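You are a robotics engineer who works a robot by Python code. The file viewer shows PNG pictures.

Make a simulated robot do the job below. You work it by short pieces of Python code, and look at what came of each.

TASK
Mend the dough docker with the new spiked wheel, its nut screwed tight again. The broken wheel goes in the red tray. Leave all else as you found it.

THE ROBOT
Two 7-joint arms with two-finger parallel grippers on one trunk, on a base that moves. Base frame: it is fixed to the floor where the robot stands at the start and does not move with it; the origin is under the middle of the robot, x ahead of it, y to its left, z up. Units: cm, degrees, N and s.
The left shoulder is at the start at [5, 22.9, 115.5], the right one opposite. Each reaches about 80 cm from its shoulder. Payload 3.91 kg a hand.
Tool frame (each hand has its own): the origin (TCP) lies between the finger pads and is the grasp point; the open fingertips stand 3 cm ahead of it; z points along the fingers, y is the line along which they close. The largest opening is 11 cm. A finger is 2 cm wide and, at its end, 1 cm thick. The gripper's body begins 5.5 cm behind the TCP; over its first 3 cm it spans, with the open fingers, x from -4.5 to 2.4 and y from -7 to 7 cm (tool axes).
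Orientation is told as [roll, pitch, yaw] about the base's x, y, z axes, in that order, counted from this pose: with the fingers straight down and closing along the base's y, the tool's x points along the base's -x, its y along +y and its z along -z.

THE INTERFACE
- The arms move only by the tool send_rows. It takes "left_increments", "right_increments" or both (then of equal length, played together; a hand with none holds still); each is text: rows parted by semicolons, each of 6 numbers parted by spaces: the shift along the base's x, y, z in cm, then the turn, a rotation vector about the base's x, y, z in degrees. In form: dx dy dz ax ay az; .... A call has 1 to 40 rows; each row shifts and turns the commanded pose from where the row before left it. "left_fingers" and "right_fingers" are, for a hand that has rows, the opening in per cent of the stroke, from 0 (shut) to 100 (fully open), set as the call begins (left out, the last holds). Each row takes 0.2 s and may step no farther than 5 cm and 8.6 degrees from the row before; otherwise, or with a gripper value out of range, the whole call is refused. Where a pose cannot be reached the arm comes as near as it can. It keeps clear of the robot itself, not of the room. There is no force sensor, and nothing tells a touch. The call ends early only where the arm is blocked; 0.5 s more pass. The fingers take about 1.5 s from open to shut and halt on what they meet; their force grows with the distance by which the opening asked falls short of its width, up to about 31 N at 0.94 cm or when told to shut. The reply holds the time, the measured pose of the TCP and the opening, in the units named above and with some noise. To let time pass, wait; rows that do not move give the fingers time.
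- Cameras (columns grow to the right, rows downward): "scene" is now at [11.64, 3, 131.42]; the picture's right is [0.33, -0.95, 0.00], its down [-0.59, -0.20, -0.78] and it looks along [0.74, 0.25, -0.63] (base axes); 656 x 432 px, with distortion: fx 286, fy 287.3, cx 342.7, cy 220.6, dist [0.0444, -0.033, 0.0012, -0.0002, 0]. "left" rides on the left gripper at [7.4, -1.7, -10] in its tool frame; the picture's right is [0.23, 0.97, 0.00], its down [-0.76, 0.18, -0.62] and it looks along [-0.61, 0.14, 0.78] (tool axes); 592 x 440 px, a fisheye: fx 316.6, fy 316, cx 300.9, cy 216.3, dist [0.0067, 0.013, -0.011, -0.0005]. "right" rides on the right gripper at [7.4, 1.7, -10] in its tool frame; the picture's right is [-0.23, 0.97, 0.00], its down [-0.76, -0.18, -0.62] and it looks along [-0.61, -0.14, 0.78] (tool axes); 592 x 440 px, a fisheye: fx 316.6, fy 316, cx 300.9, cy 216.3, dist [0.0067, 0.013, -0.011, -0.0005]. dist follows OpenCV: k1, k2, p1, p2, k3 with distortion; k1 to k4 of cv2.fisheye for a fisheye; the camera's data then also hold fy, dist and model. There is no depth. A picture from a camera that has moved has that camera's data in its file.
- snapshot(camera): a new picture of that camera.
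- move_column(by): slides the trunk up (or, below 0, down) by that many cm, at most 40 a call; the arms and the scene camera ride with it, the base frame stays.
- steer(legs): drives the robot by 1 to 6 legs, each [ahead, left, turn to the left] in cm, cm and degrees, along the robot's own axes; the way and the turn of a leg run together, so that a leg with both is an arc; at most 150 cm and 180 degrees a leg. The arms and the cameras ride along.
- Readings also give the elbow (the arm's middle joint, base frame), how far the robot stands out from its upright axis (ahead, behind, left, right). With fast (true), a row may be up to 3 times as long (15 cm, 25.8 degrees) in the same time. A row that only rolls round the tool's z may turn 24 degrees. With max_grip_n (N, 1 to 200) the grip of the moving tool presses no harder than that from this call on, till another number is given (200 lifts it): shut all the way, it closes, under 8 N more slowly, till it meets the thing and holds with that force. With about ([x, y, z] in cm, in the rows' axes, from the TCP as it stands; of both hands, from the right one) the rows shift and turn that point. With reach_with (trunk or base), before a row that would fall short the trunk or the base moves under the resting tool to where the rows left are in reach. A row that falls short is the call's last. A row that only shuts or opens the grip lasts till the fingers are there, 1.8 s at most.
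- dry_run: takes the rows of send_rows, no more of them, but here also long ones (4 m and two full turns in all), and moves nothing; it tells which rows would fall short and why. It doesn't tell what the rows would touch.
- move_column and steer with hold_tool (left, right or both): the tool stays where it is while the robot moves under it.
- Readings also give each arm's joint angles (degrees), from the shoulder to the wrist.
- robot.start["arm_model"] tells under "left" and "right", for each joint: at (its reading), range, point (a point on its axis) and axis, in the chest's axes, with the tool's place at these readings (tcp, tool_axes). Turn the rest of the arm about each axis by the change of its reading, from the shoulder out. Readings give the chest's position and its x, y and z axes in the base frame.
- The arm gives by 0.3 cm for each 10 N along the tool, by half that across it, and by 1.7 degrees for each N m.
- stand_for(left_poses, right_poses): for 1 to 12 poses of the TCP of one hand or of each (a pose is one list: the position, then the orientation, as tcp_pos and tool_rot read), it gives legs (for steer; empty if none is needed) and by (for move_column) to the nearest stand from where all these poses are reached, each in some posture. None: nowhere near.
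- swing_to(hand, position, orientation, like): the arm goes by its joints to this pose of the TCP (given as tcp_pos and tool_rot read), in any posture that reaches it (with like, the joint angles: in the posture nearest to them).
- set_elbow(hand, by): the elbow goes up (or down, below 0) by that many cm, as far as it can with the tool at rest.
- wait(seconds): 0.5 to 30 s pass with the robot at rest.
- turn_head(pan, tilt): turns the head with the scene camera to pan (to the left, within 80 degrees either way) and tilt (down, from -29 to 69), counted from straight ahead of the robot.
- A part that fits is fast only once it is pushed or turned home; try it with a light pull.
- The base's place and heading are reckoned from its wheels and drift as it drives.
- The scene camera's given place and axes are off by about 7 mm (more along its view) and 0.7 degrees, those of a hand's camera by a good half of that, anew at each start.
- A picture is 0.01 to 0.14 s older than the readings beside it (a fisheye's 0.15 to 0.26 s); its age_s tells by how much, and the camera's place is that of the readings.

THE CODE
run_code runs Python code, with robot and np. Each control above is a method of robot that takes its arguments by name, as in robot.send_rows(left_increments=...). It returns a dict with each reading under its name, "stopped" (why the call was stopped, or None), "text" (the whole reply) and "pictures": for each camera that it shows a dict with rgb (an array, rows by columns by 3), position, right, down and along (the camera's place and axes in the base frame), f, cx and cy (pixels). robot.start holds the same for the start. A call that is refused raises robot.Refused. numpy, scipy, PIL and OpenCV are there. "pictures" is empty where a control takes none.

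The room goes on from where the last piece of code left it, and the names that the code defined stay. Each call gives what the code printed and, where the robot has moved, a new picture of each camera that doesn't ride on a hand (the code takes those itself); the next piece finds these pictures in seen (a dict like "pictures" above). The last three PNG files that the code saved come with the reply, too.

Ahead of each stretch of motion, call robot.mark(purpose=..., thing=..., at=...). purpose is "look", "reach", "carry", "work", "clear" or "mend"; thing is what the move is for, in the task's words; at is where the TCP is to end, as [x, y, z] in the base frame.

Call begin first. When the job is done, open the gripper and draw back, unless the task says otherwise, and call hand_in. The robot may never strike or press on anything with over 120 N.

Request:
begin()

```text
The code runs in /workdir/runs/start0.
t: 0.0
left_tcp_pos: [25.07, 36.57, 113.73]
left_tool_rot: [0.1, -0.2, 0.0]
left_opening: 11.0
left_joint angles: [33.2, 121.2, -8.9, 129.5, 127.4, -93.2, 28.9]
left_elbow: [-2.13, 49.48, 129.6]
right_tcp_pos: [41.44, 4.17, 109.55]
right_tool_rot: [0.0, 0.1, 0.0]
right_opening: 10.97
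right_joint angles: [99.6, 6.3, -77.7, 86.3, -81.1, 103.7, -97.8]
right_elbow: [35.58, -24.39, 121.12]
trunk travel left (down, up): [-37.5, 12.8]
robot x, y, heading: [0.02, 0.22, -0.1]
stands out: [45.9, 29.5, 57.0, 30.2]
chest position: [0.01, -0.03, 115.5]
chest axes: [[1.0, 0.0, 0.0], [0.0, 1.0, 0.0], [0.0, 0.0, 1.0]]
head pan, tilt: [19.0, 38.8]
at 0 s; pictures: scene
```

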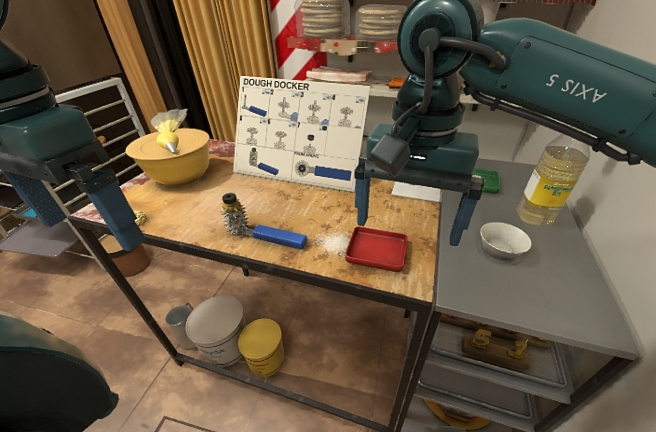

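```python
import cv2, json
from PIL import Image
print(robot.start.keys())
print(robot.start['arm_model'])
def save(p,name,scale=1,crop=None):
    im=p['rgb']
    if crop: im=im[crop[1]:crop[3],crop[0]:crop[2]]
    im=cv2.resize(im,None,fx=scale,fy=scale,interpolation=cv2.INTER_CUBIC)
    Image.fromarray(im).save(name)
s0=robot.snapshot(camera='scene')
print(s0.keys()); S0=s0['pictures']['scene']; print({k:v for k,v in S0.items() if k!='rgb'})
L0=robot.snapshot(camera='left')['pictures']['left']
R0=robot.snapshot(camera='right')['pictures']['right']
save(S0,'a.png',5,(200,60,430,290))
save(L0,'b.png',2);save(R0,'c.png',2)
```

```text
dict_keys(['stopped', 'text', 't', 'left_tcp_pos', 'left_tool_rot', 'left_opening', 'left_joint angles', 'left_elbow', 'right_tcp_pos', 'right_tool_rot', 'right_opening', 'right_joint angles', 'right_elbow', 'trunk travel left (down, up)', 'robot x, y, heading', 'stands out', 'chest position', 'chest axes', 'head pan, tilt', 'pictures', 'arm_model'])
{'left': {'at': [33.19, 121.16, -8.91, 129.49, 127.38, -93.19, 28.92], 'range': [[-66.0, 170.0], [-23.0, 147.0], [-147.0, 147.0], [2.0, 144.0], [-164.0, 164.0], [-115.0, 115.0], [-172.0, 172.0]], 'point': [[5.0, 16.46, 0.0], [5.0, 22.9, 0.0], [2.37, 30.86, 4.03], [-1.98, 49.59, 14.28], [7.12, 46.38, 16.04], [24.95, 36.54, 17.19], [24.96, 36.55, 11.69]], 'axis': [[0.0, -1.0, 0.0], [0.8368, 0.0, 0.5475], [0.2833, -0.8557, -0.433], [0.3332, 0.5111, -0.7923], [-0.8741, 0.4824, -0.0564], [-0.4831, -0.8756, -0.0017], [-0.0015, -0.0011, 1.0]], 'slides': [False, False, False, False, False, False, False], 'tcp': [24.98, 36.56, -1.81], 'tool_axes': [[-1.0, -0.0006, -0.0015], [-0.0006, 1.0, 0.0011], [0.0015, 0.0011, -1.0]]}, 'right': {'at': [99.58, 6.26, -77.74, 86.34, -81.09, 103.72, -97.82], 'range': [[-66.0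, 170.0], [-23.0, 147.0], [-147.0, 147.0], [2.0, 144.0], [-164.0, 164.0], [-115.0, 115.0], [-172.0, 172.0]], 'point': [[5.0, -16.46, 0.0], [5.0, -22.9, 0.0], [14.12, -23.91, 1.54], [35.52, -24.34, 5.58], [38.74, -15.44, 8.16], [41.44, 4.19, 13.0], [41.44, 4.19, 7.5]], 'axis': [[0.0, -1.0, 0.0], [0.1664, 0.0, -0.9861], [0.9802, -0.1091, 0.1655], [-0.1855, -0.2111, 0.9597], [0.1323, 0.9624, 0.2373], [-0.9907, 0.1362, -0.0001], [0.0001, 0.0001, -1.0]], 'slides': [False, False, False, False, False, False, False], 'tcp': [41.44, 4.19, -6.0], 'tool_axes': [[-1.0, 0.0002, -0.0001], [0.0002, 1.0, 0.0001], [0.0001, 0.0001, -1.0]]}}
dict_keys(['stopped', 'text', 'taken', 'pictures'])
{'position': array([ 11.64,   3.  , 131.42]), 'right': array([ 0.3258, -0.9455,  0.    ]), 'down': array([-0.5929, -0.2043, -0.779 ]), 'along': array([ 0.7365,  0.2538, -0.6271]), 'f': 286.0, 'cx': 342.7, 'cy': 220.6, 'fy': 287.3, 'dist': array([ 0.0444, -0.033 ,  0.0012, -0.0002,  0.    ]), 'model': 'radial', 'age_s': 0.075}
at 0 s; pictures: a.png, b.png, c.png
```

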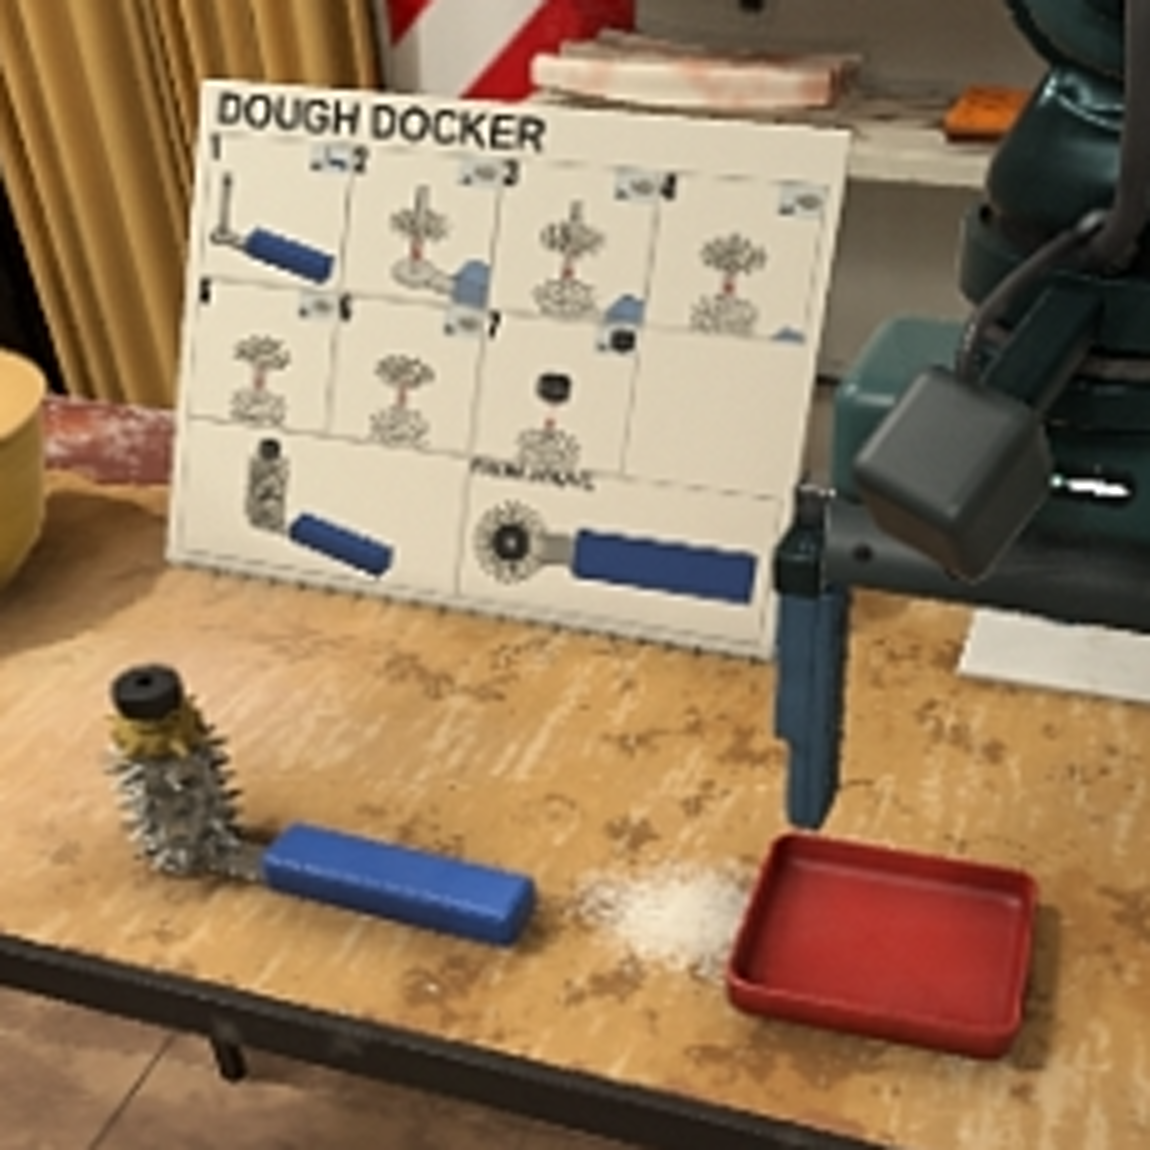

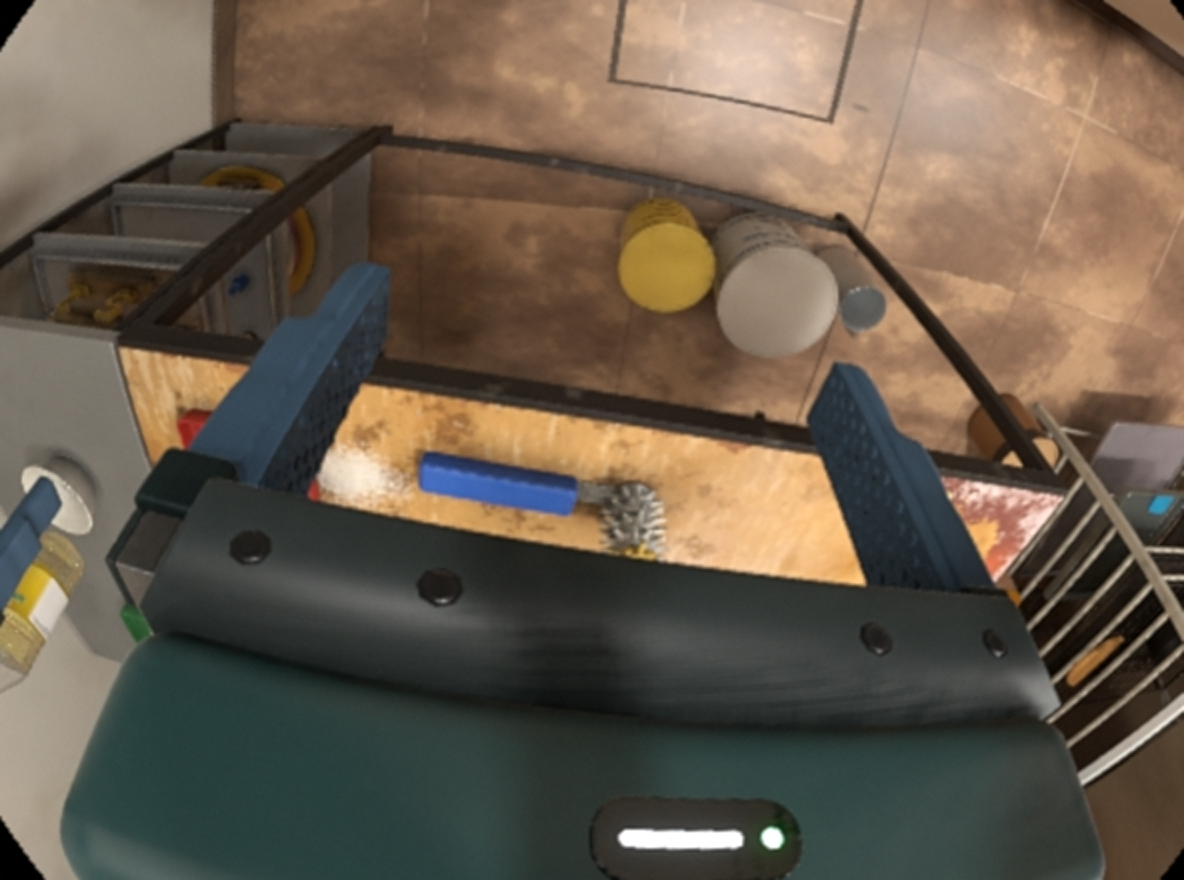

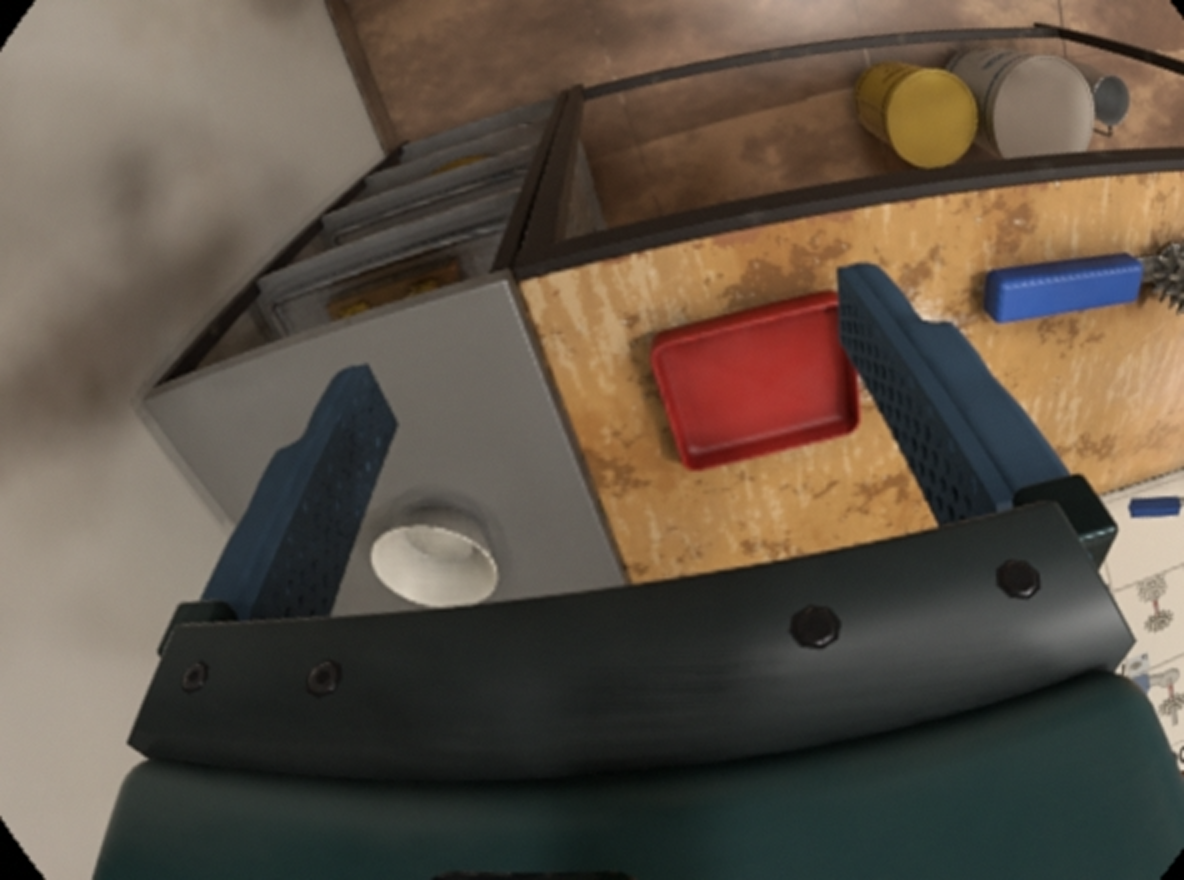

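```python
from scipy.spatial.transform import Rotation as Rot
def ray(p,u,v):
    K=np.array([[p['f'],0,p['cx']],[0,p.get('fy',p['f']),p['cy']],[0,0,1.]])
    pt=np.array([[[u,v]]],float)
    if p['model']=='radial': n=cv2.undistortPoints(pt,K,np.array(p['dist'],float))[0,0]
    else: n=cv2.fisheye.undistortPoints(pt,K,np.array(p['dist'],float))[0,0]
    d=n[0]*np.array(p['right'])+n[1]*np.array(p['down'])+np.array(p['along'])
    return np.array(p['position'],float),d/np.linalg.norm(d)
def proj(p,X):
    X=np.atleast_2d(np.array(X,float))-p['position']
    c=np.stack([X@p['right'],X@p['down'],X@p['along']],1)
    K=np.array([[p['f'],0,p['cx']],[0,p.get('fy',p['f']),p['cy']],[0,0,1.]])
    if p['model']=='radial': r=cv2.projectPoints(c,np.zeros(3),np.zeros(3),K,np.array(p['dist'],float))[0]
    else: r=cv2.fisheye.projectPoints(c[:,None,:],np.zeros(3),np.zeros(3),K,np.array(p['dist'],float))[0]
    return r.reshape(-1,2)
def onz(p,u,v,z):
    o,d=ray(p,u,v); return o+d*(z-o[2])/d[2]
def tri(*obs):
    A=np.zeros((3,3));b=np.zeros(3);rs=[]
    for p,u,v in obs:
        o,d=ray(p,u,v);M=np.eye(3)-np.outer(d,d);A+=M;b+=M@o;rs.append((o,M))
    X=np.linalg.solve(A,b)
    return X,[round(float(np.linalg.norm(M@(X-o))),2) for o,M in rs]
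def zoom(p,name,crop,scale,grid=10,pts=None):
    x0,y0,x1,y1=crop
    im=p['rgb'][y0:y1,x0:x1]
    im=cv2.resize(im,None,fx=scale,fy=scale,interpolation=cv2.INTER_CUBIC).copy()
    for x in range((x0//grid+1)*grid,x1,grid):
        X=int((x-x0+.5)*scale); cv2.line(im,(X,0),(X,8),(0,255,255),1); cv2.putText(im,str(x),(X-12,20),0,0.4,(0,255,255),1)
    for y in range((y0//grid+1)*grid,y1,grid):
        Y=int((y-y0+.5)*scale); cv2.line(im,(0,Y),(8,Y),(0,255,255),1); cv2.putText(im,str(y),(10,Y+4),0,0.4,(0,255,255),1)
    if pts is not None:
        for u,v in pts: cv2.circle(im,(int((u-x0+.5)*scale),int((v-y0+.5)*scale)),2,(0,255,0),-1)
    Image.fromarray(im).save(name)
print(L0['model'],L0['position'],R0['position'])
def avg(cam,n=6):
    ps=[robot.snapshot(camera=cam)['pictures'][cam] for i in range(n)]
    p=dict(ps[-1]); p['rgb']=np.mean([q['rgb'].astype(float) for q in ps],0).round().astype(np.uint8)
    for k in ['position','right','down','along']: p[k]=np.mean([q[k] for q in ps],0)
    return p
S0=avg('scene')
zoom(S0,'a.png',(60,140,210,260),7)
zoom(S0,'b.png',(205,180,325,270),9)
zoom(S0,'c.png',(228,70,378,200),8)
```

```text
fisheye [ 17.52  34.81 123.75] [ 34.04   5.83 119.49]
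at 0 s; pictures: a.png, b.png, c.png
```

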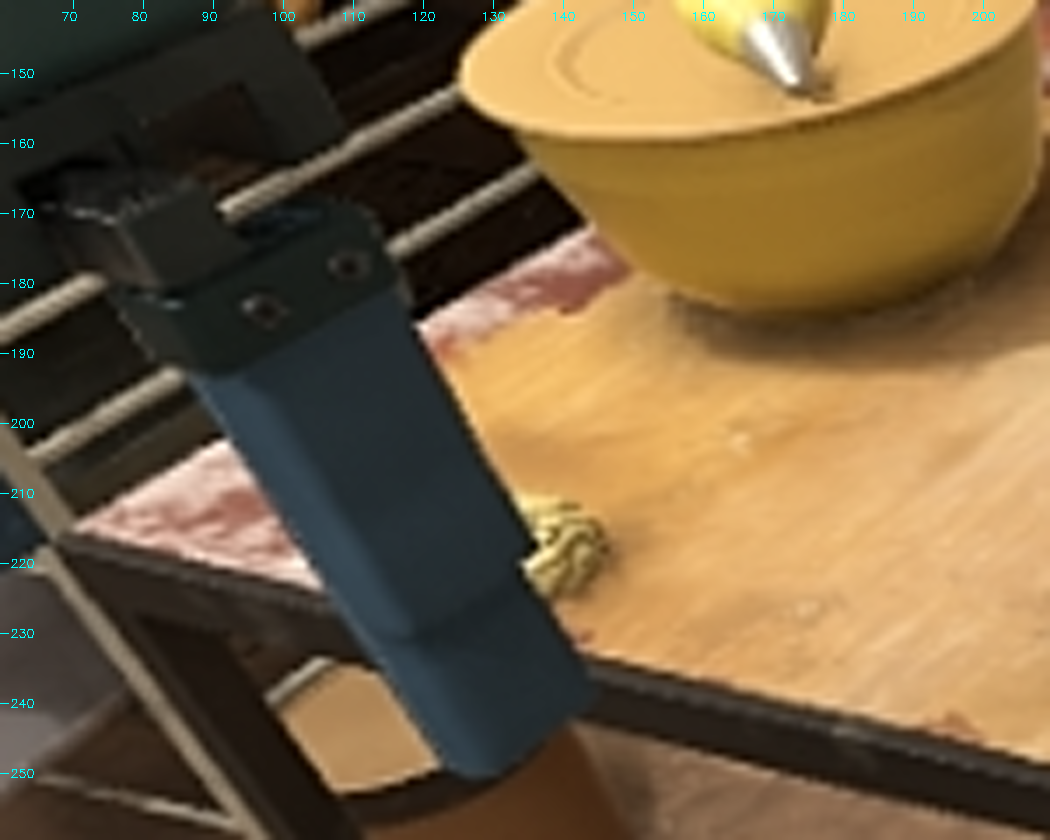

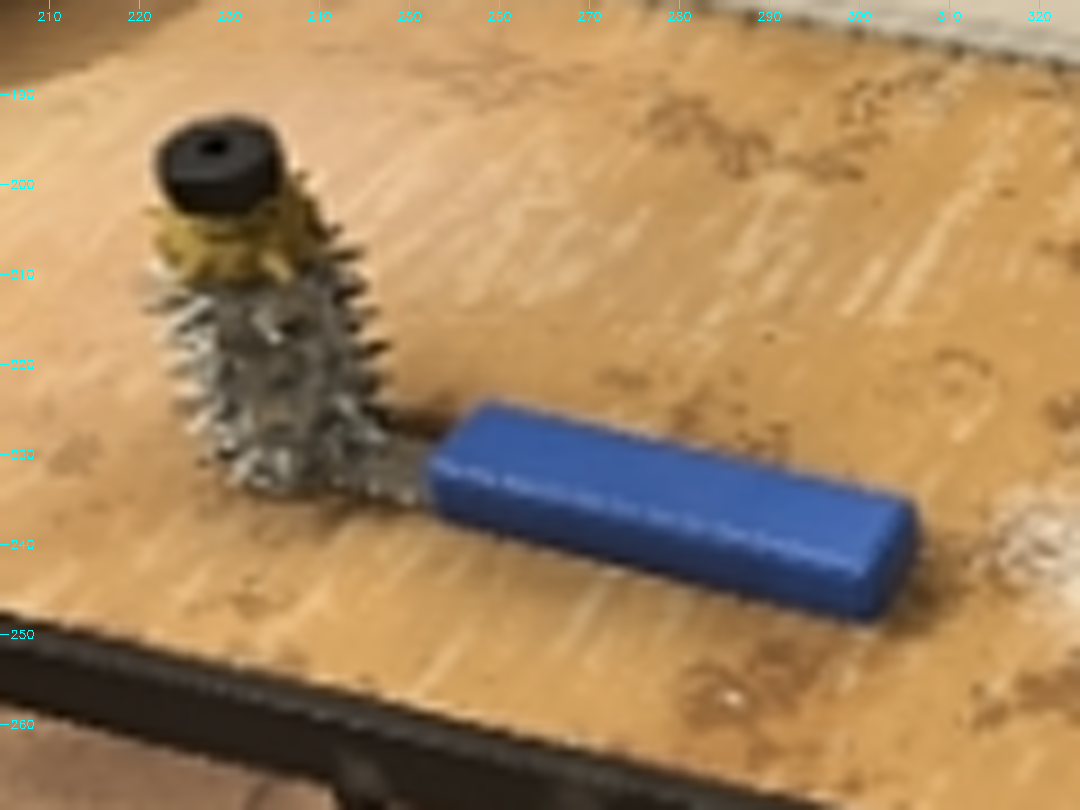

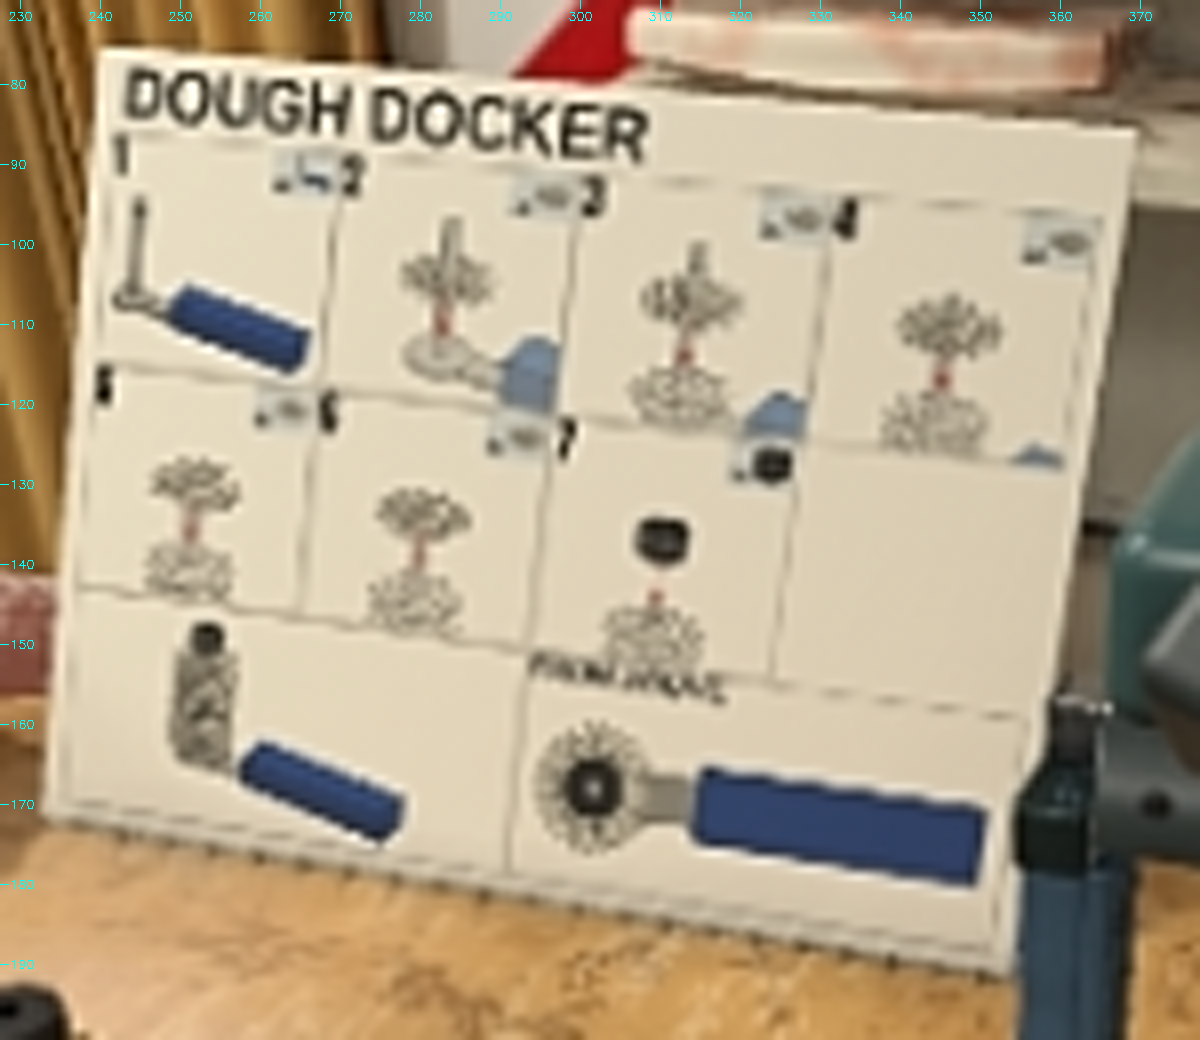

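```python
L0=avg('left');R0=avg('right')
zoom(L0,'a.png',(190,200,350,300),7)
zoom(R0,'b.png',(472,90,592,190),9)
zoom(R0,'c.png',(240,110,450,250),5)
```

```text
at 0 s; pictures: a.png, b.png, c.png
```

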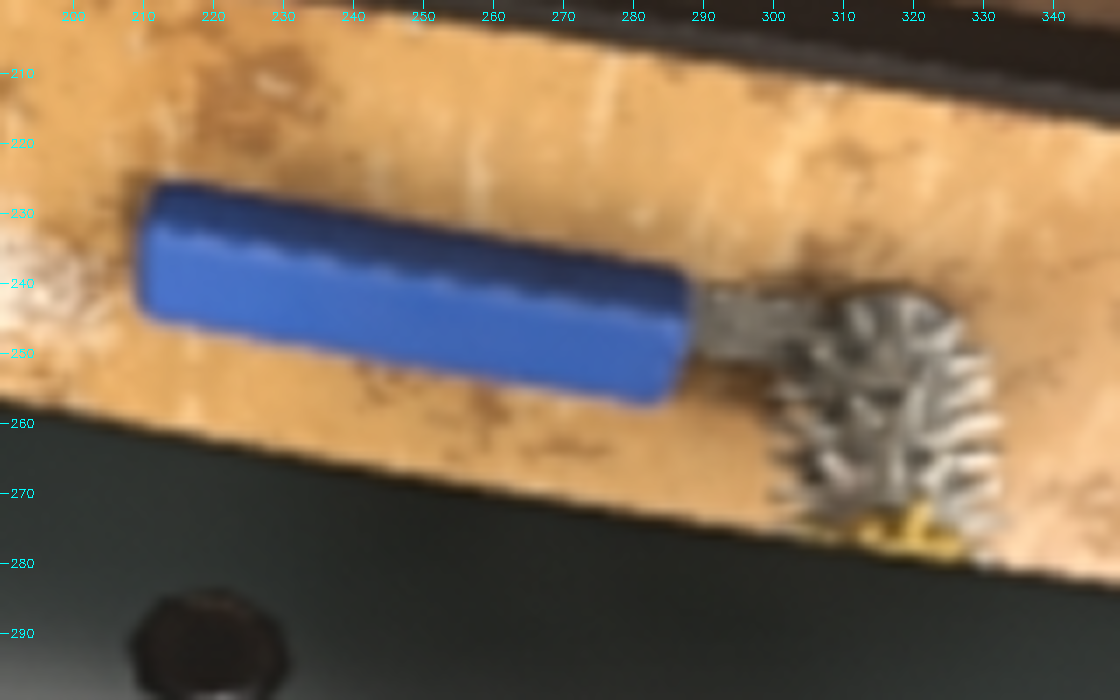

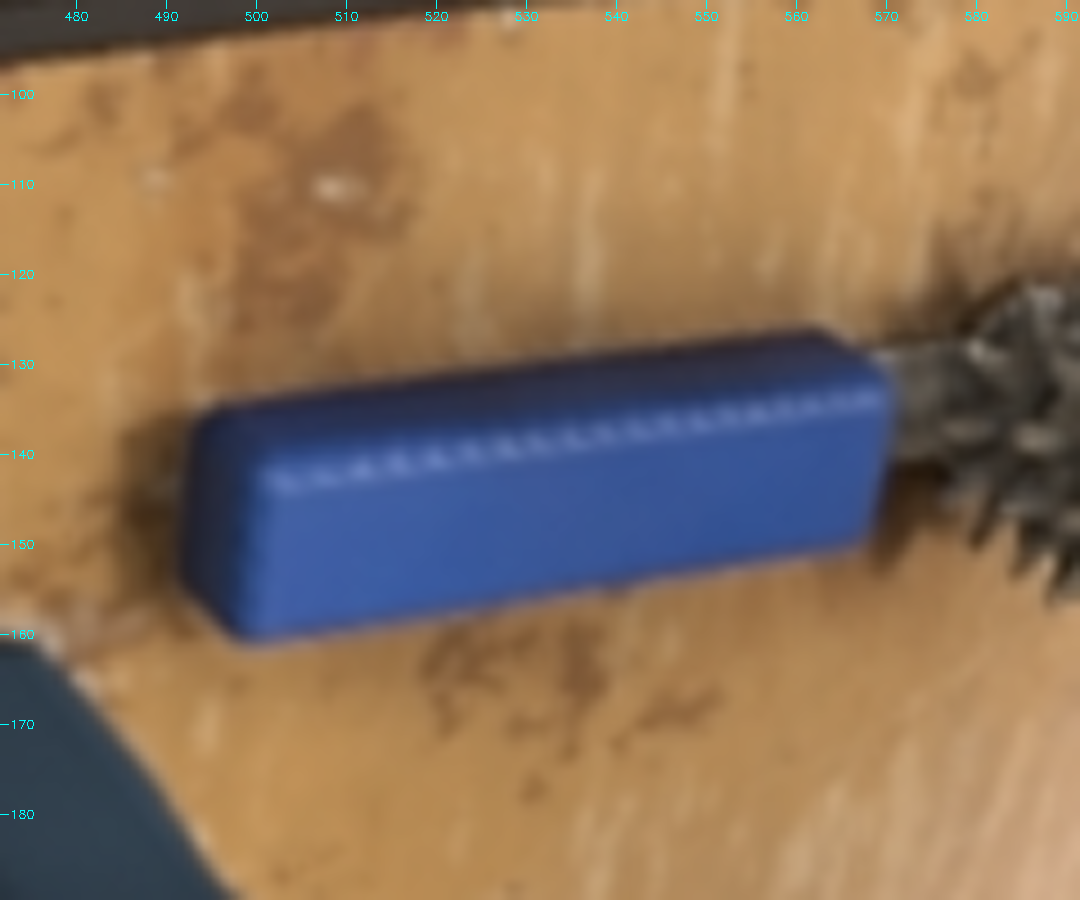

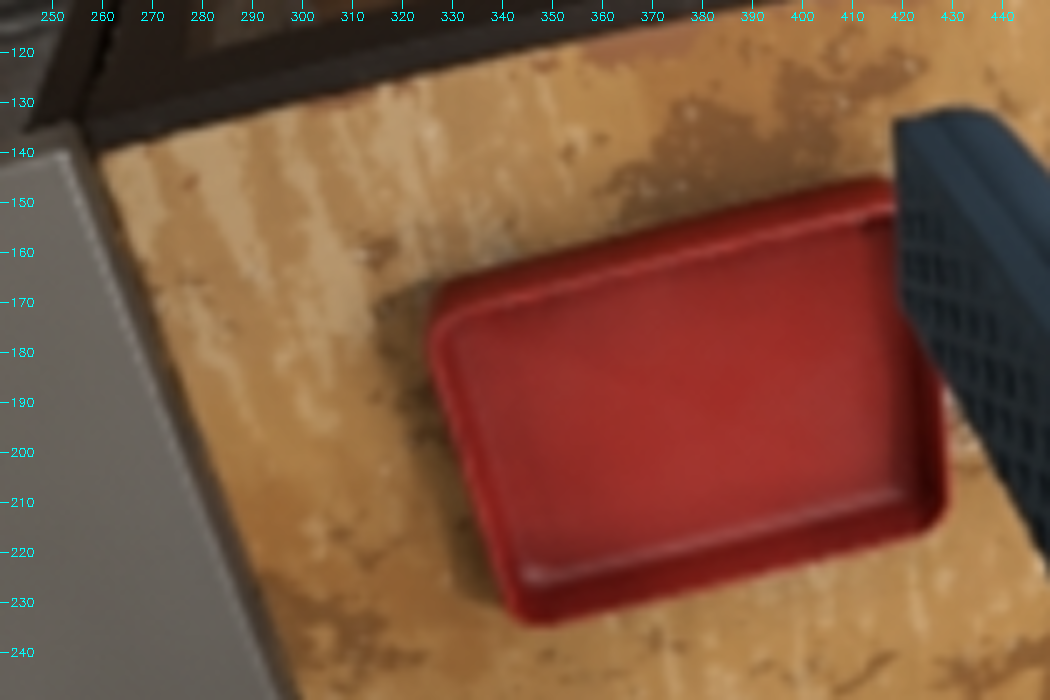

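```python
print('speck',tri((S0,286,257),(L0,229,211.5),(R0,508.5,110.3)), tri((L0,229,211.5),(R0,508.5,110.3)))
print('handle top near right',tri((S0,300,242.5),(L0,211,232.5),(R0,500.5,142.5)))
print('handle top near left',tri((S0,252.5,231),(L0,287.5,245),(R0,570,133.5)))
print('handle top far left',tri((S0,258.5,224.3),(L0,285,257),(R0,567.5,150)))
print('handle top far right',tri((S0,306,235.5),(L0,210.5,244.5),(R0,498.5,160.5)))
zt=tri((S0,286,257),(L0,229,211.5),(R0,508.5,110.3))[0][2]
for n,(u,v) in dict(wheel=(138,218),axle=(237,229),tray=(377,250),edge1=(205,247),edge2=(295,270),corner=(433,303),cornerL=(70,215),card1=(233,173),card2=(353,191),bowl=(178,186)).items(): print(n,onz(S0,u,v,zt))
for z in range(6,13): print(z,onz(S0,228.3,195.8,zt+z))
```

```text
speck (array([50.6933564 , 30.43453669, 83.55750749]), [0.3, 0.18, 0.14]) (array([50.57822109, 30.51898598, 83.47510705]), [0.02, 0.02])
handle top near right (array([54.05956597, 28.11272975, 85.79449469]), [0.23, 0.22, 0.01])
handle top near left (array([54.06695689, 41.00866545, 85.70581479]), [0.32, 0.34, 0.18])
handle top far left (array([56.86793056, 41.13328426, 85.71483276]), [0.3, 0.25, 0.22])
handle top far right (array([56.94936964, 28.08318744, 85.64755382]), [0.22, 0.16, 0.12])
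wheel [51.20405453 74.28216399 83.55750749]
axle [55.81942918 46.86358634 83.55750749]
tray [60.06161761 11.10511795 83.55750749]
edge1 [47.80199753 50.07604499 83.55750749]
edge2 [48.18238409 26.66135639 83.55750749]
corner [49.42182995 -2.67724743 83.55750749]
cornerL [46.25836118 92.80908217 83.55750749]
card1 [79.78869206 65.17109903 83.55750749]
card2 [82.47381831 24.07587159 83.55750749]
bowl [67.37378397 76.19201482 83.55750749]
6 [60.81630119 51.36471148 89.55750749]
7 [59.64159089 50.20938821 90.55750749]
8 [58.46688059 49.05406495 91.55750749]
9 [57.29217029 47.89874169 92.55750749]
10 [56.11745999 46.74341842 93.55750749]
11 [54.94274969 45.58809516 94.55750749]
12 [53.76803938 44.43277189 95.55750749]
at 0 s; pictures: none, as the robot has not moved
```

```python
robot.mark(purpose='look',thing='the floor to the left, where the robot will stand',at=[25.1,36.6,113.7])
r=robot.turn_head(pan=62,tilt=42)
print(r['text'])
S1=avg('scene',3); zoom(S1,'a.png',(0,0,656,432),2,grid=50)
```

```text
t: 1.5
left_tcp_pos: [25.07, 36.57, 113.73]
left_tool_rot: [0.1, -0.2, 0.0]
left_opening: 11.0
left_joint angles: [33.2, 121.2, -8.9, 129.5, 127.4, -93.2, 28.9]
left_elbow: [-2.13, 49.48, 129.6]
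right_tcp_pos: [41.44, 4.17, 109.55]
right_tool_rot: [0.0, 0.1, 0.0]
right_opening: 10.97
right_joint angles: [99.6, 6.3, -77.7, 86.3, -81.1, 103.7, -97.8]
right_elbow: [35.58, -24.39, 121.12]
trunk travel left (down, up): [-37.5, 12.8]
robot x, y, heading: [0.02, 0.22, -0.1]
stands out: [45.9, 29.5, 57.0, 30.2]
chest position: [0.01, -0.03, 115.5]
chest axes: [[1.0, 0.0, 0.0], [0.0, 1.0, 0.0], [0.0, 0.0, 1.0]]
head pan, tilt: [62.1, 42.0]
at 2 s; pictures: scene, a.png
```

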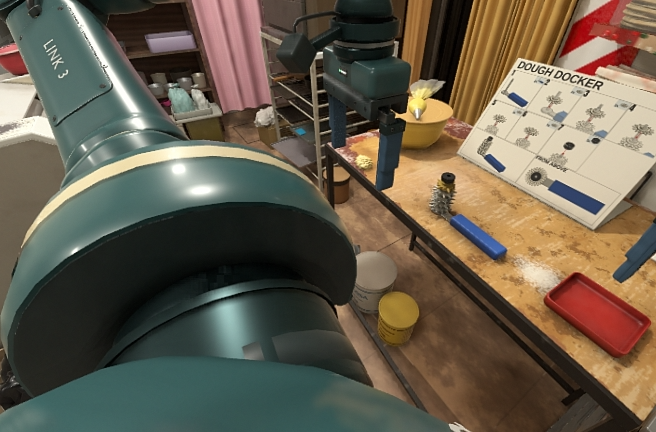

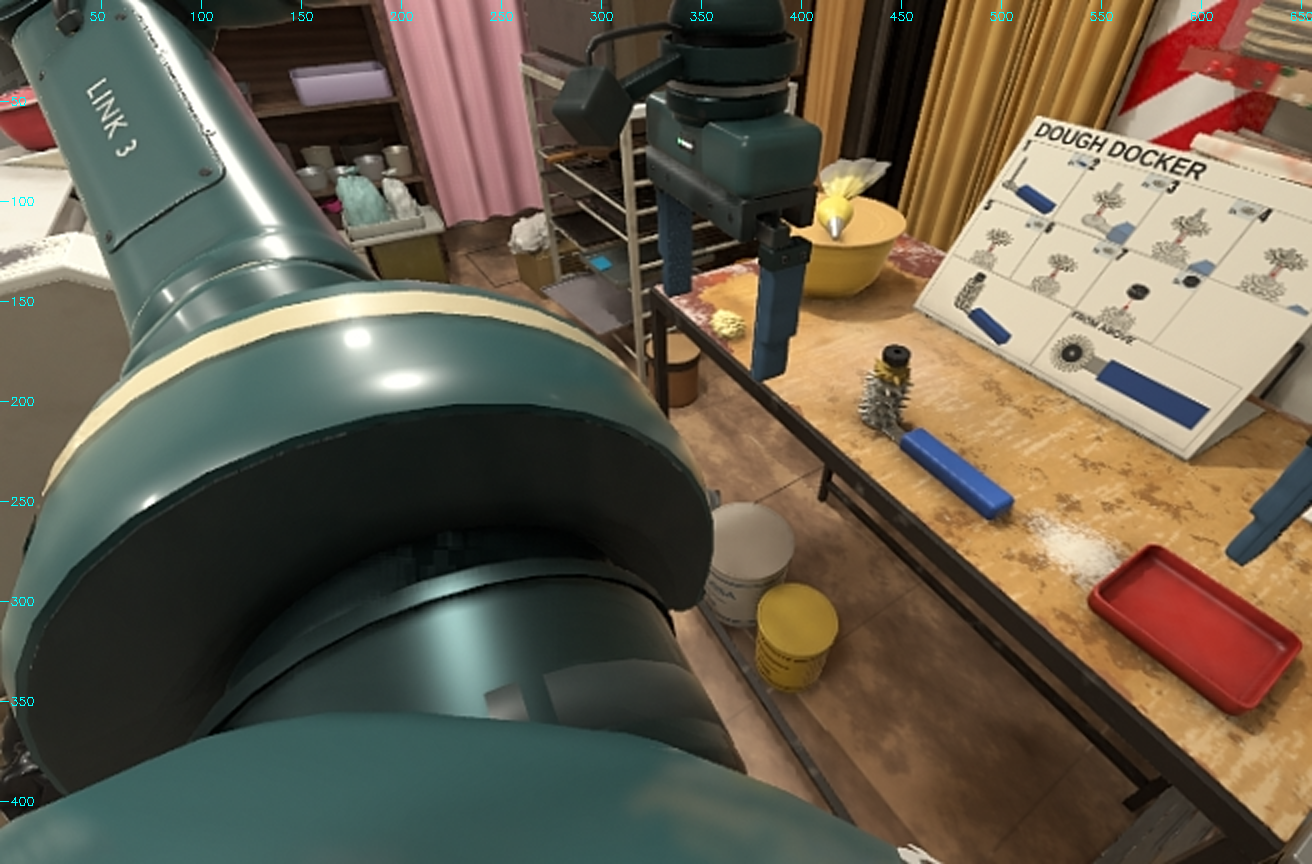

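```python
for z in (80,90,100): print('white thing',z,onz(S1,52,138,z),onz(S1,10,135,z))
print('rack foot',onz(S1,321,180,onz(S1,321,180,50)[2]))
print('new wheel',onz(S1,364,162,84.5),'nut top',onz(S1,447.5,176,94))
zoom(S1,'a.png',(340,140,390,185),16,grid=5)
zoom(S1,'b.png',(420,165,475,228),16,grid=5)
print(robot.stand_for(left_poses=[[55.5,46.2,95.5,0,0,0],[51,74,86.8,0,0,0]],right_poses=[[55.5,46.2,94,0,0,0],[60,11,88,0,0,0],[55.5,32,86.5,0,0,90]]))
```

```text
white thing 80 [-43.35669289 152.82677209  80.        ] [-60.49871932 166.20199908  80.        ]
white thing 90 [-33.44178856 124.36903994  90.        ] [-47.2173526  135.11755307  90.        ]
white thing 100 [-23.52688422  95.9113078  100.        ] [-33.93598589 104.03310706 100.        ]
rack foot [ 53.8347706  119.24171635  50.        ]
new wheel [49.9867438  74.51666861 84.5       ] nut top [55.01790116 46.40510645 94.        ]
{'stopped': None, 'text': 'legs: [[15.0, 30.0, 0.0], [0.0, 0.0, 15.0]]\nby: 10.0', 'legs': [[15.0, 30.0, 0.0], [0.0, 0.0, 15.0]], 'by': 10.0, 'pictures': {}}
at 2 s; pictures: scene, a.png, b.png
```

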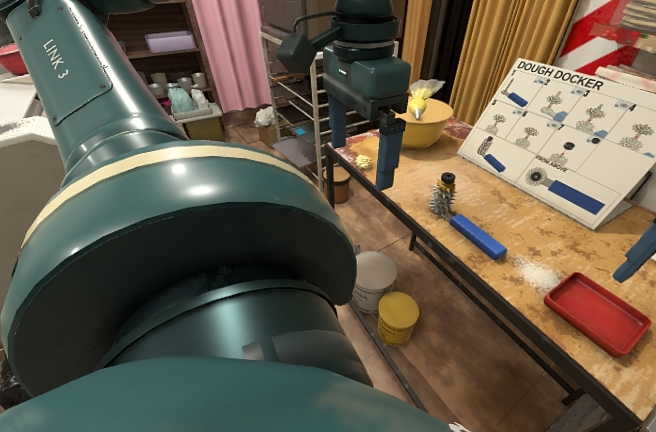

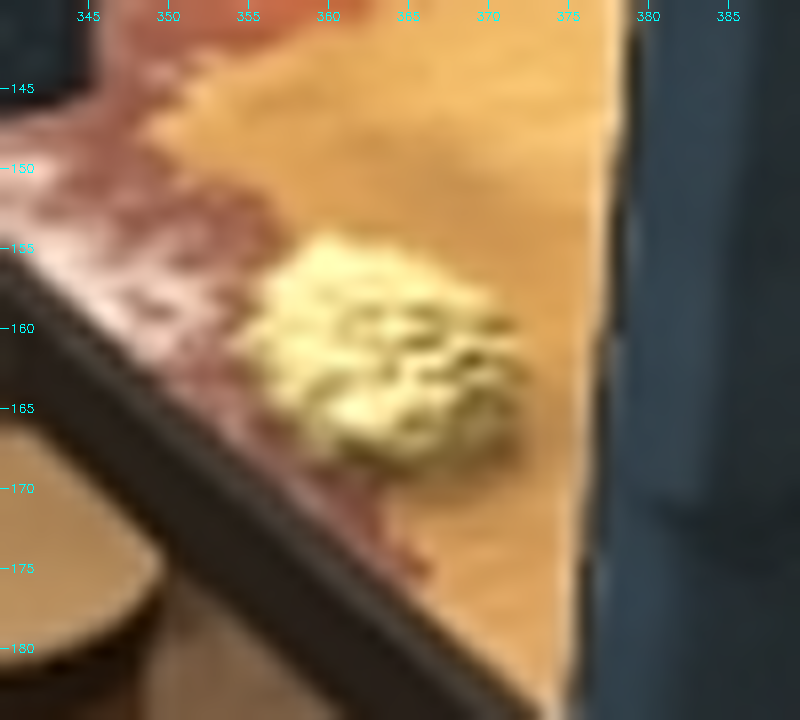

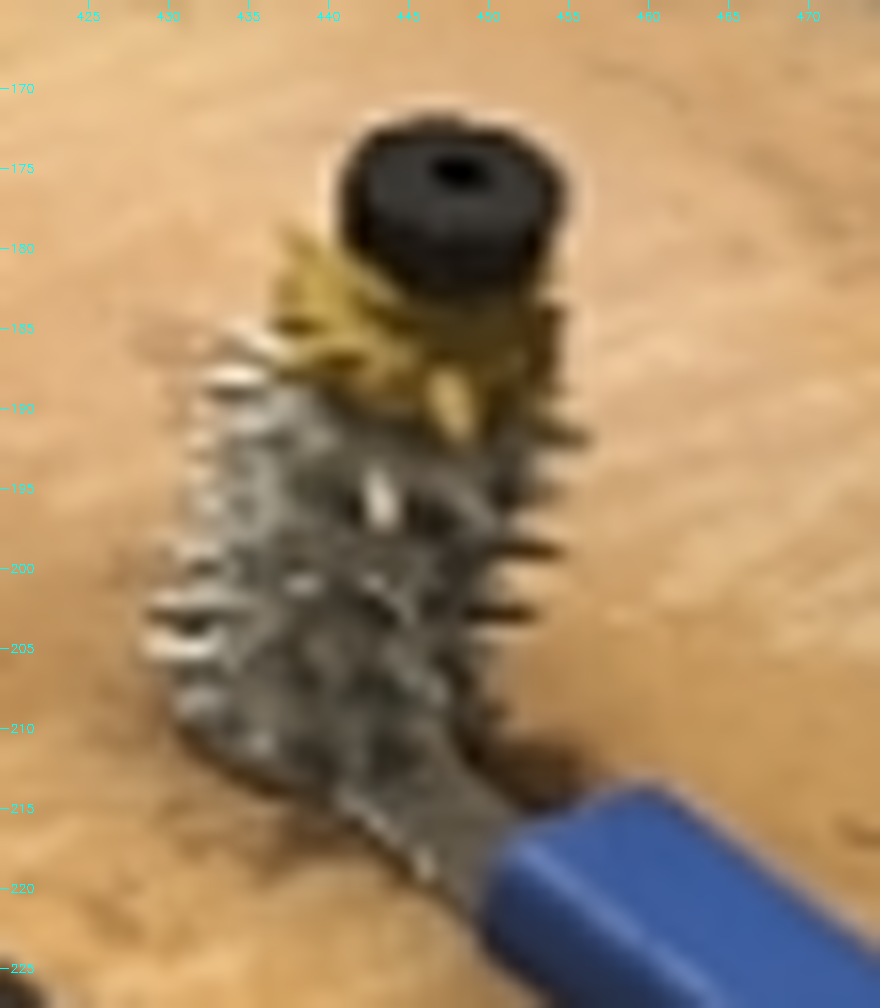

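```python
robot.mark(purpose='reach',thing='the dough docker',at=[51.4,42.2,109.5])
r=robot.steer(legs=[[10,38,0]])
print(r['text'])
r=robot.turn_head(pan=8,tilt=50)
print(r['text'])
S2=avg('scene');L2=avg('left');R2=avg('right')
zoom(S2,'a.png',(0,0,656,432),2,grid=50);zoom(L2,'b.png',(0,0,592,440),2,grid=50);zoom(R2,'c.png',(0,0,592,440),2,grid=50)
```

```text
t: 5.3
left_tcp_pos: [34.89, 73.8, 113.82]
left_tool_rot: [0.0, -0.2, -0.1]
left_opening: 11.0
left_joint angles: [33.2, 121.1, -8.9, 129.5, 127.4, -93.2, 28.9]
left_elbow: [7.68, 86.96, 129.76]
right_tcp_pos: [51.3, 41.47, 109.52]
right_tool_rot: [0.0, 0.1, -0.1]
right_opening: 10.97
right_joint angles: [99.6, 6.2, -77.7, 86.3, -81.1, 103.7, -97.8]
right_elbow: [45.35, 13.09, 121.38]
trunk travel left (down, up): [-37.5, 12.8]
robot x, y, heading: [9.25, 37.24, -0.2]
stands out: [45.9, 29.5, 57.0, 30.2]
chest position: [9.81, 37.22, 115.54]
chest axes: [[1.0, -0.0022, 0.0], [0.0022, 1.0, -0.0004], [0.0, 0.0004, 1.0]]
head pan, tilt: [62.1, 42.0]
t: 6.9
left_tcp_pos: [34.89, 73.9, 113.67]
left_tool_rot: [0.1, -0.2, -0.1]
left_opening: 11.0
left_joint angles: [33.2, 121.2, -8.9, 129.5, 127.4, -93.2, 28.9]
left_elbow: [7.68, 86.96, 129.76]
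right_tcp_pos: [51.3, 41.42, 109.52]
right_tool_rot: [0.0, 0.1, -0.1]
right_opening: 10.97
right_joint angles: [99.6, 6.3, -77.7, 86.3, -81.1, 103.7, -97.8]
right_elbow: [45.35, 13.09, 121.38]
trunk travel left (down, up): [-37.5, 12.8]
robot x, y, heading: [9.25, 37.22, -0.2]
stands out: [45.9, 29.5, 57.0, 30.2]
chest position: [9.82, 37.26, 115.53]
chest axes: [[1.0, -0.0022, 0.0], [0.0022, 1.0, 0.0], [0.0, 0.0, 1.0]]
head pan, tilt: [8.1, 50.0]
at 7 s; pictures: scene, a.png, b.png, c.png
```

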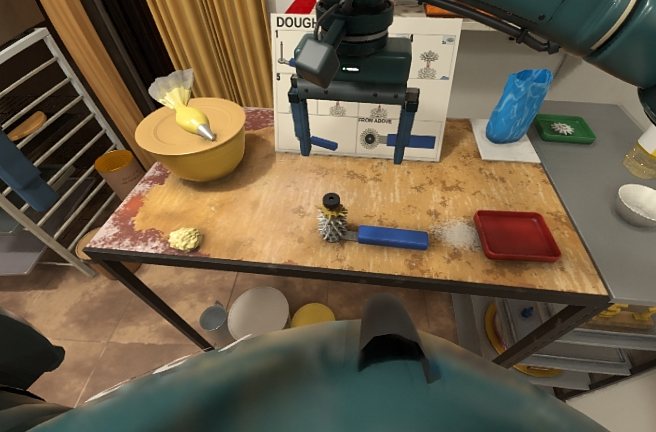

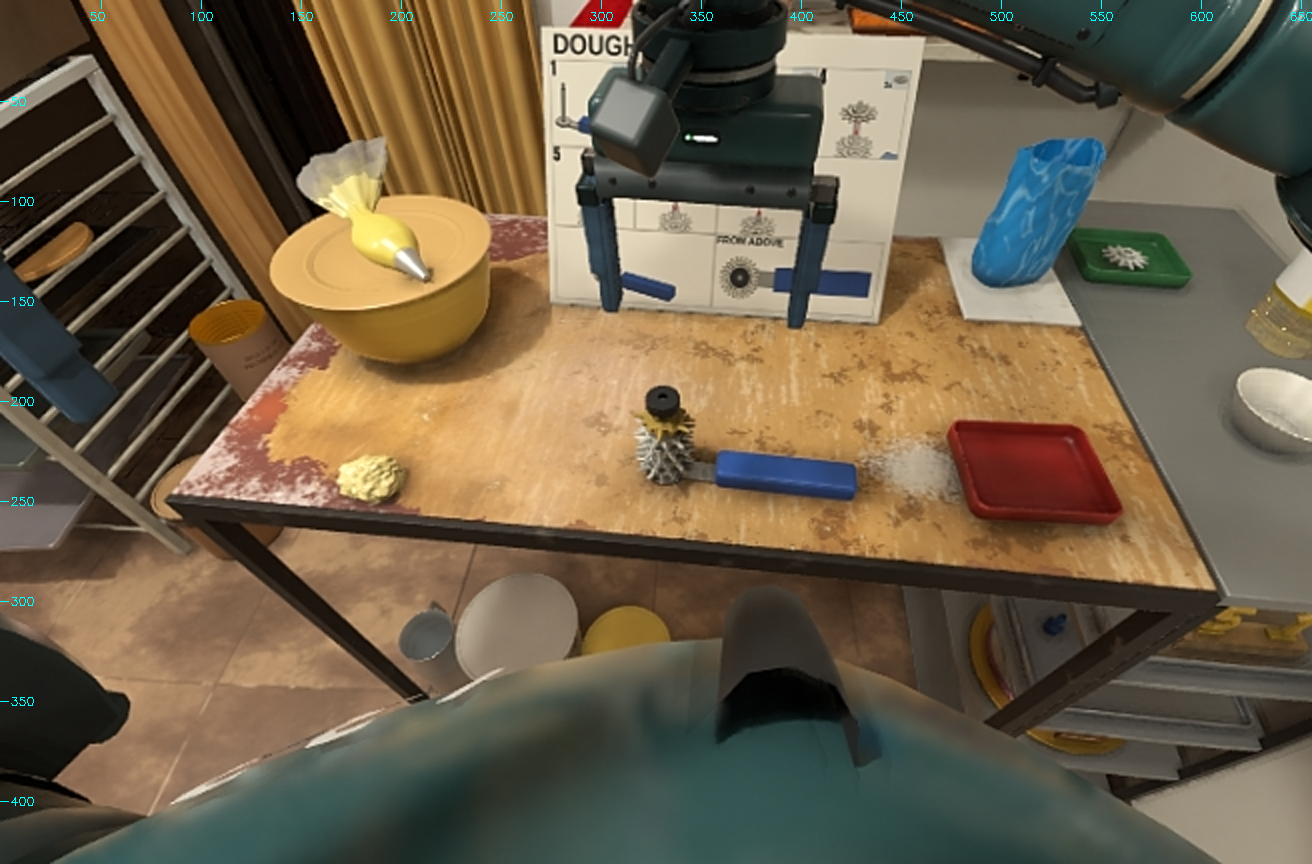

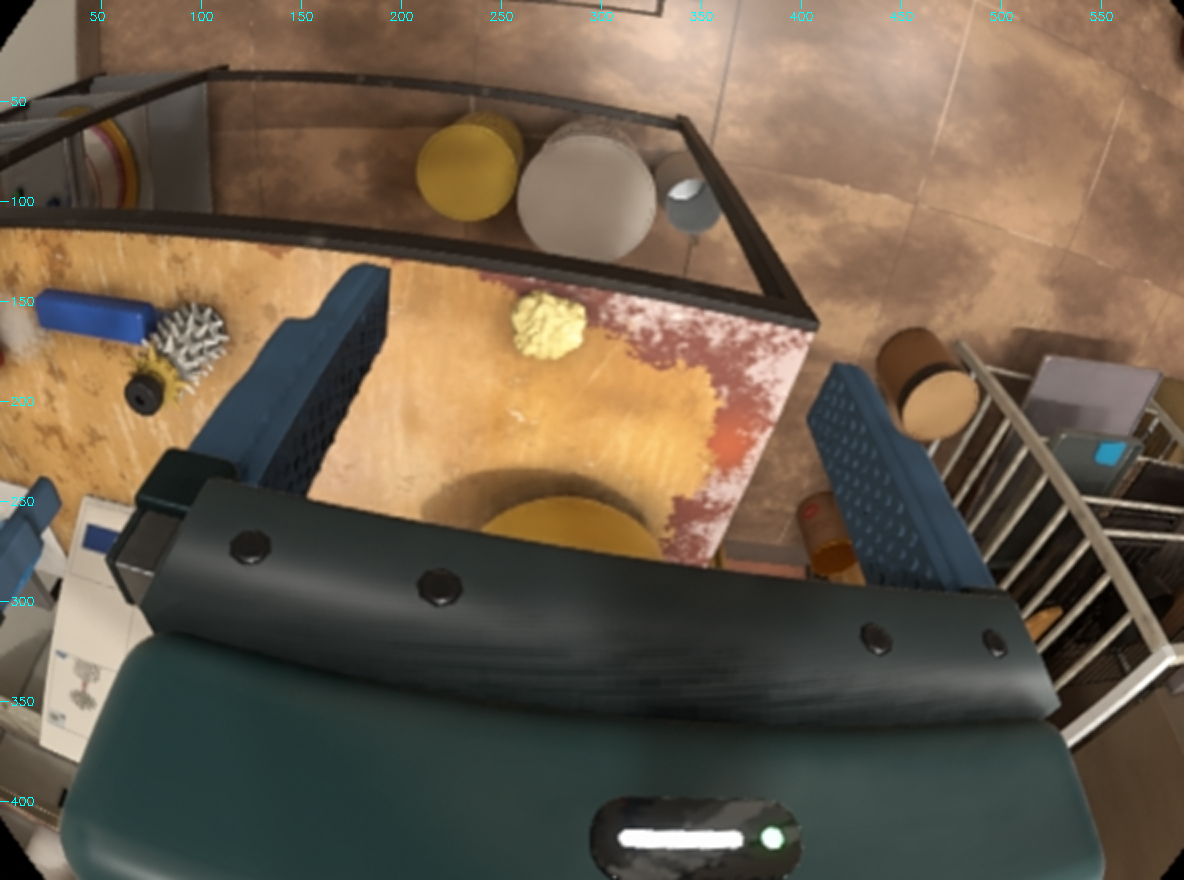

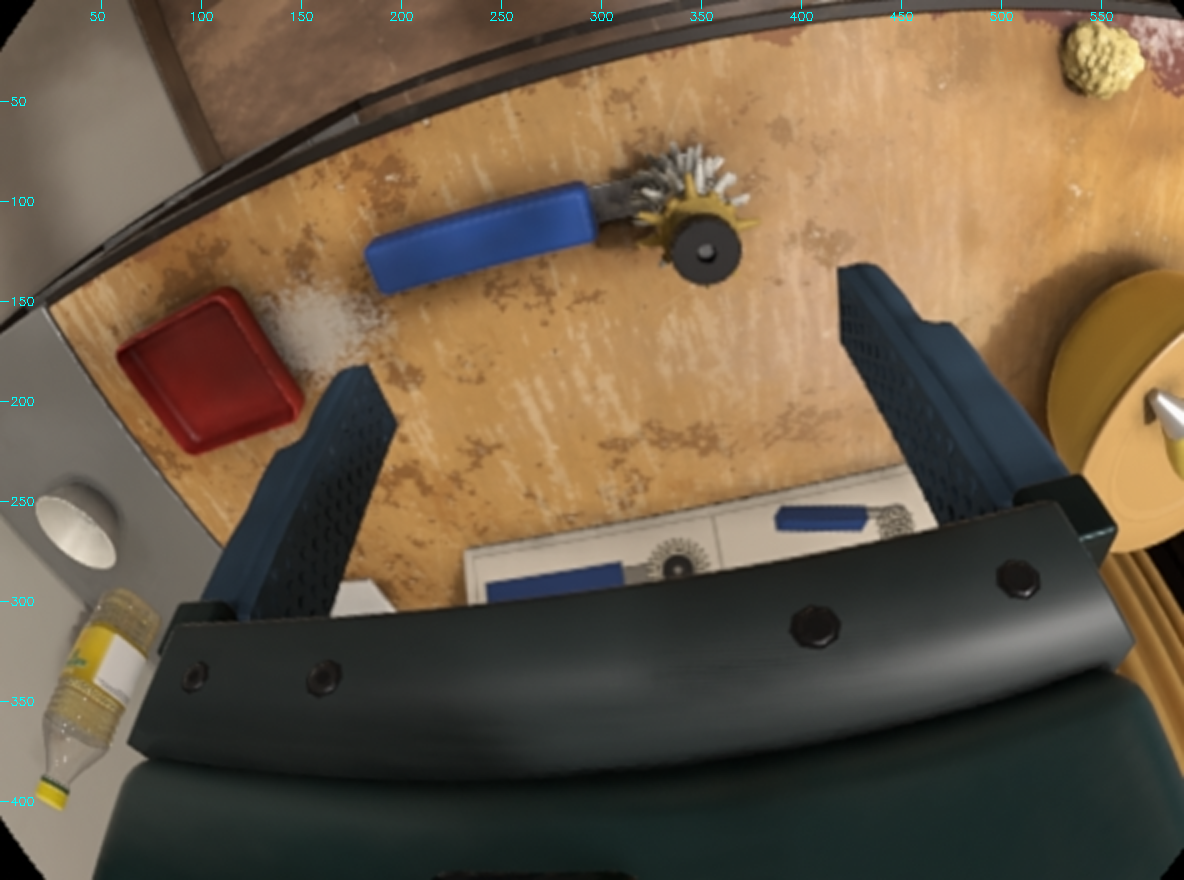

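```python
zoom(S2,'a.png',(525,100,615,160),12,grid=10)
zoom(S0,'b.png',(440,140,600,270),7,grid=10)
zoom(R2,'c.png',(300,60,400,160),10,grid=10)
for z in (83.5,85,87): print(z,onz(S2,562,128,z))
```

```text
83.5 [101.79479977 -13.11514408  83.5       ]
85 [ 99.1691572  -11.44200007  85.        ]
87 [95.66830044 -9.21114139 87.        ]
at 7 s; pictures: a.png, b.png, c.png
```

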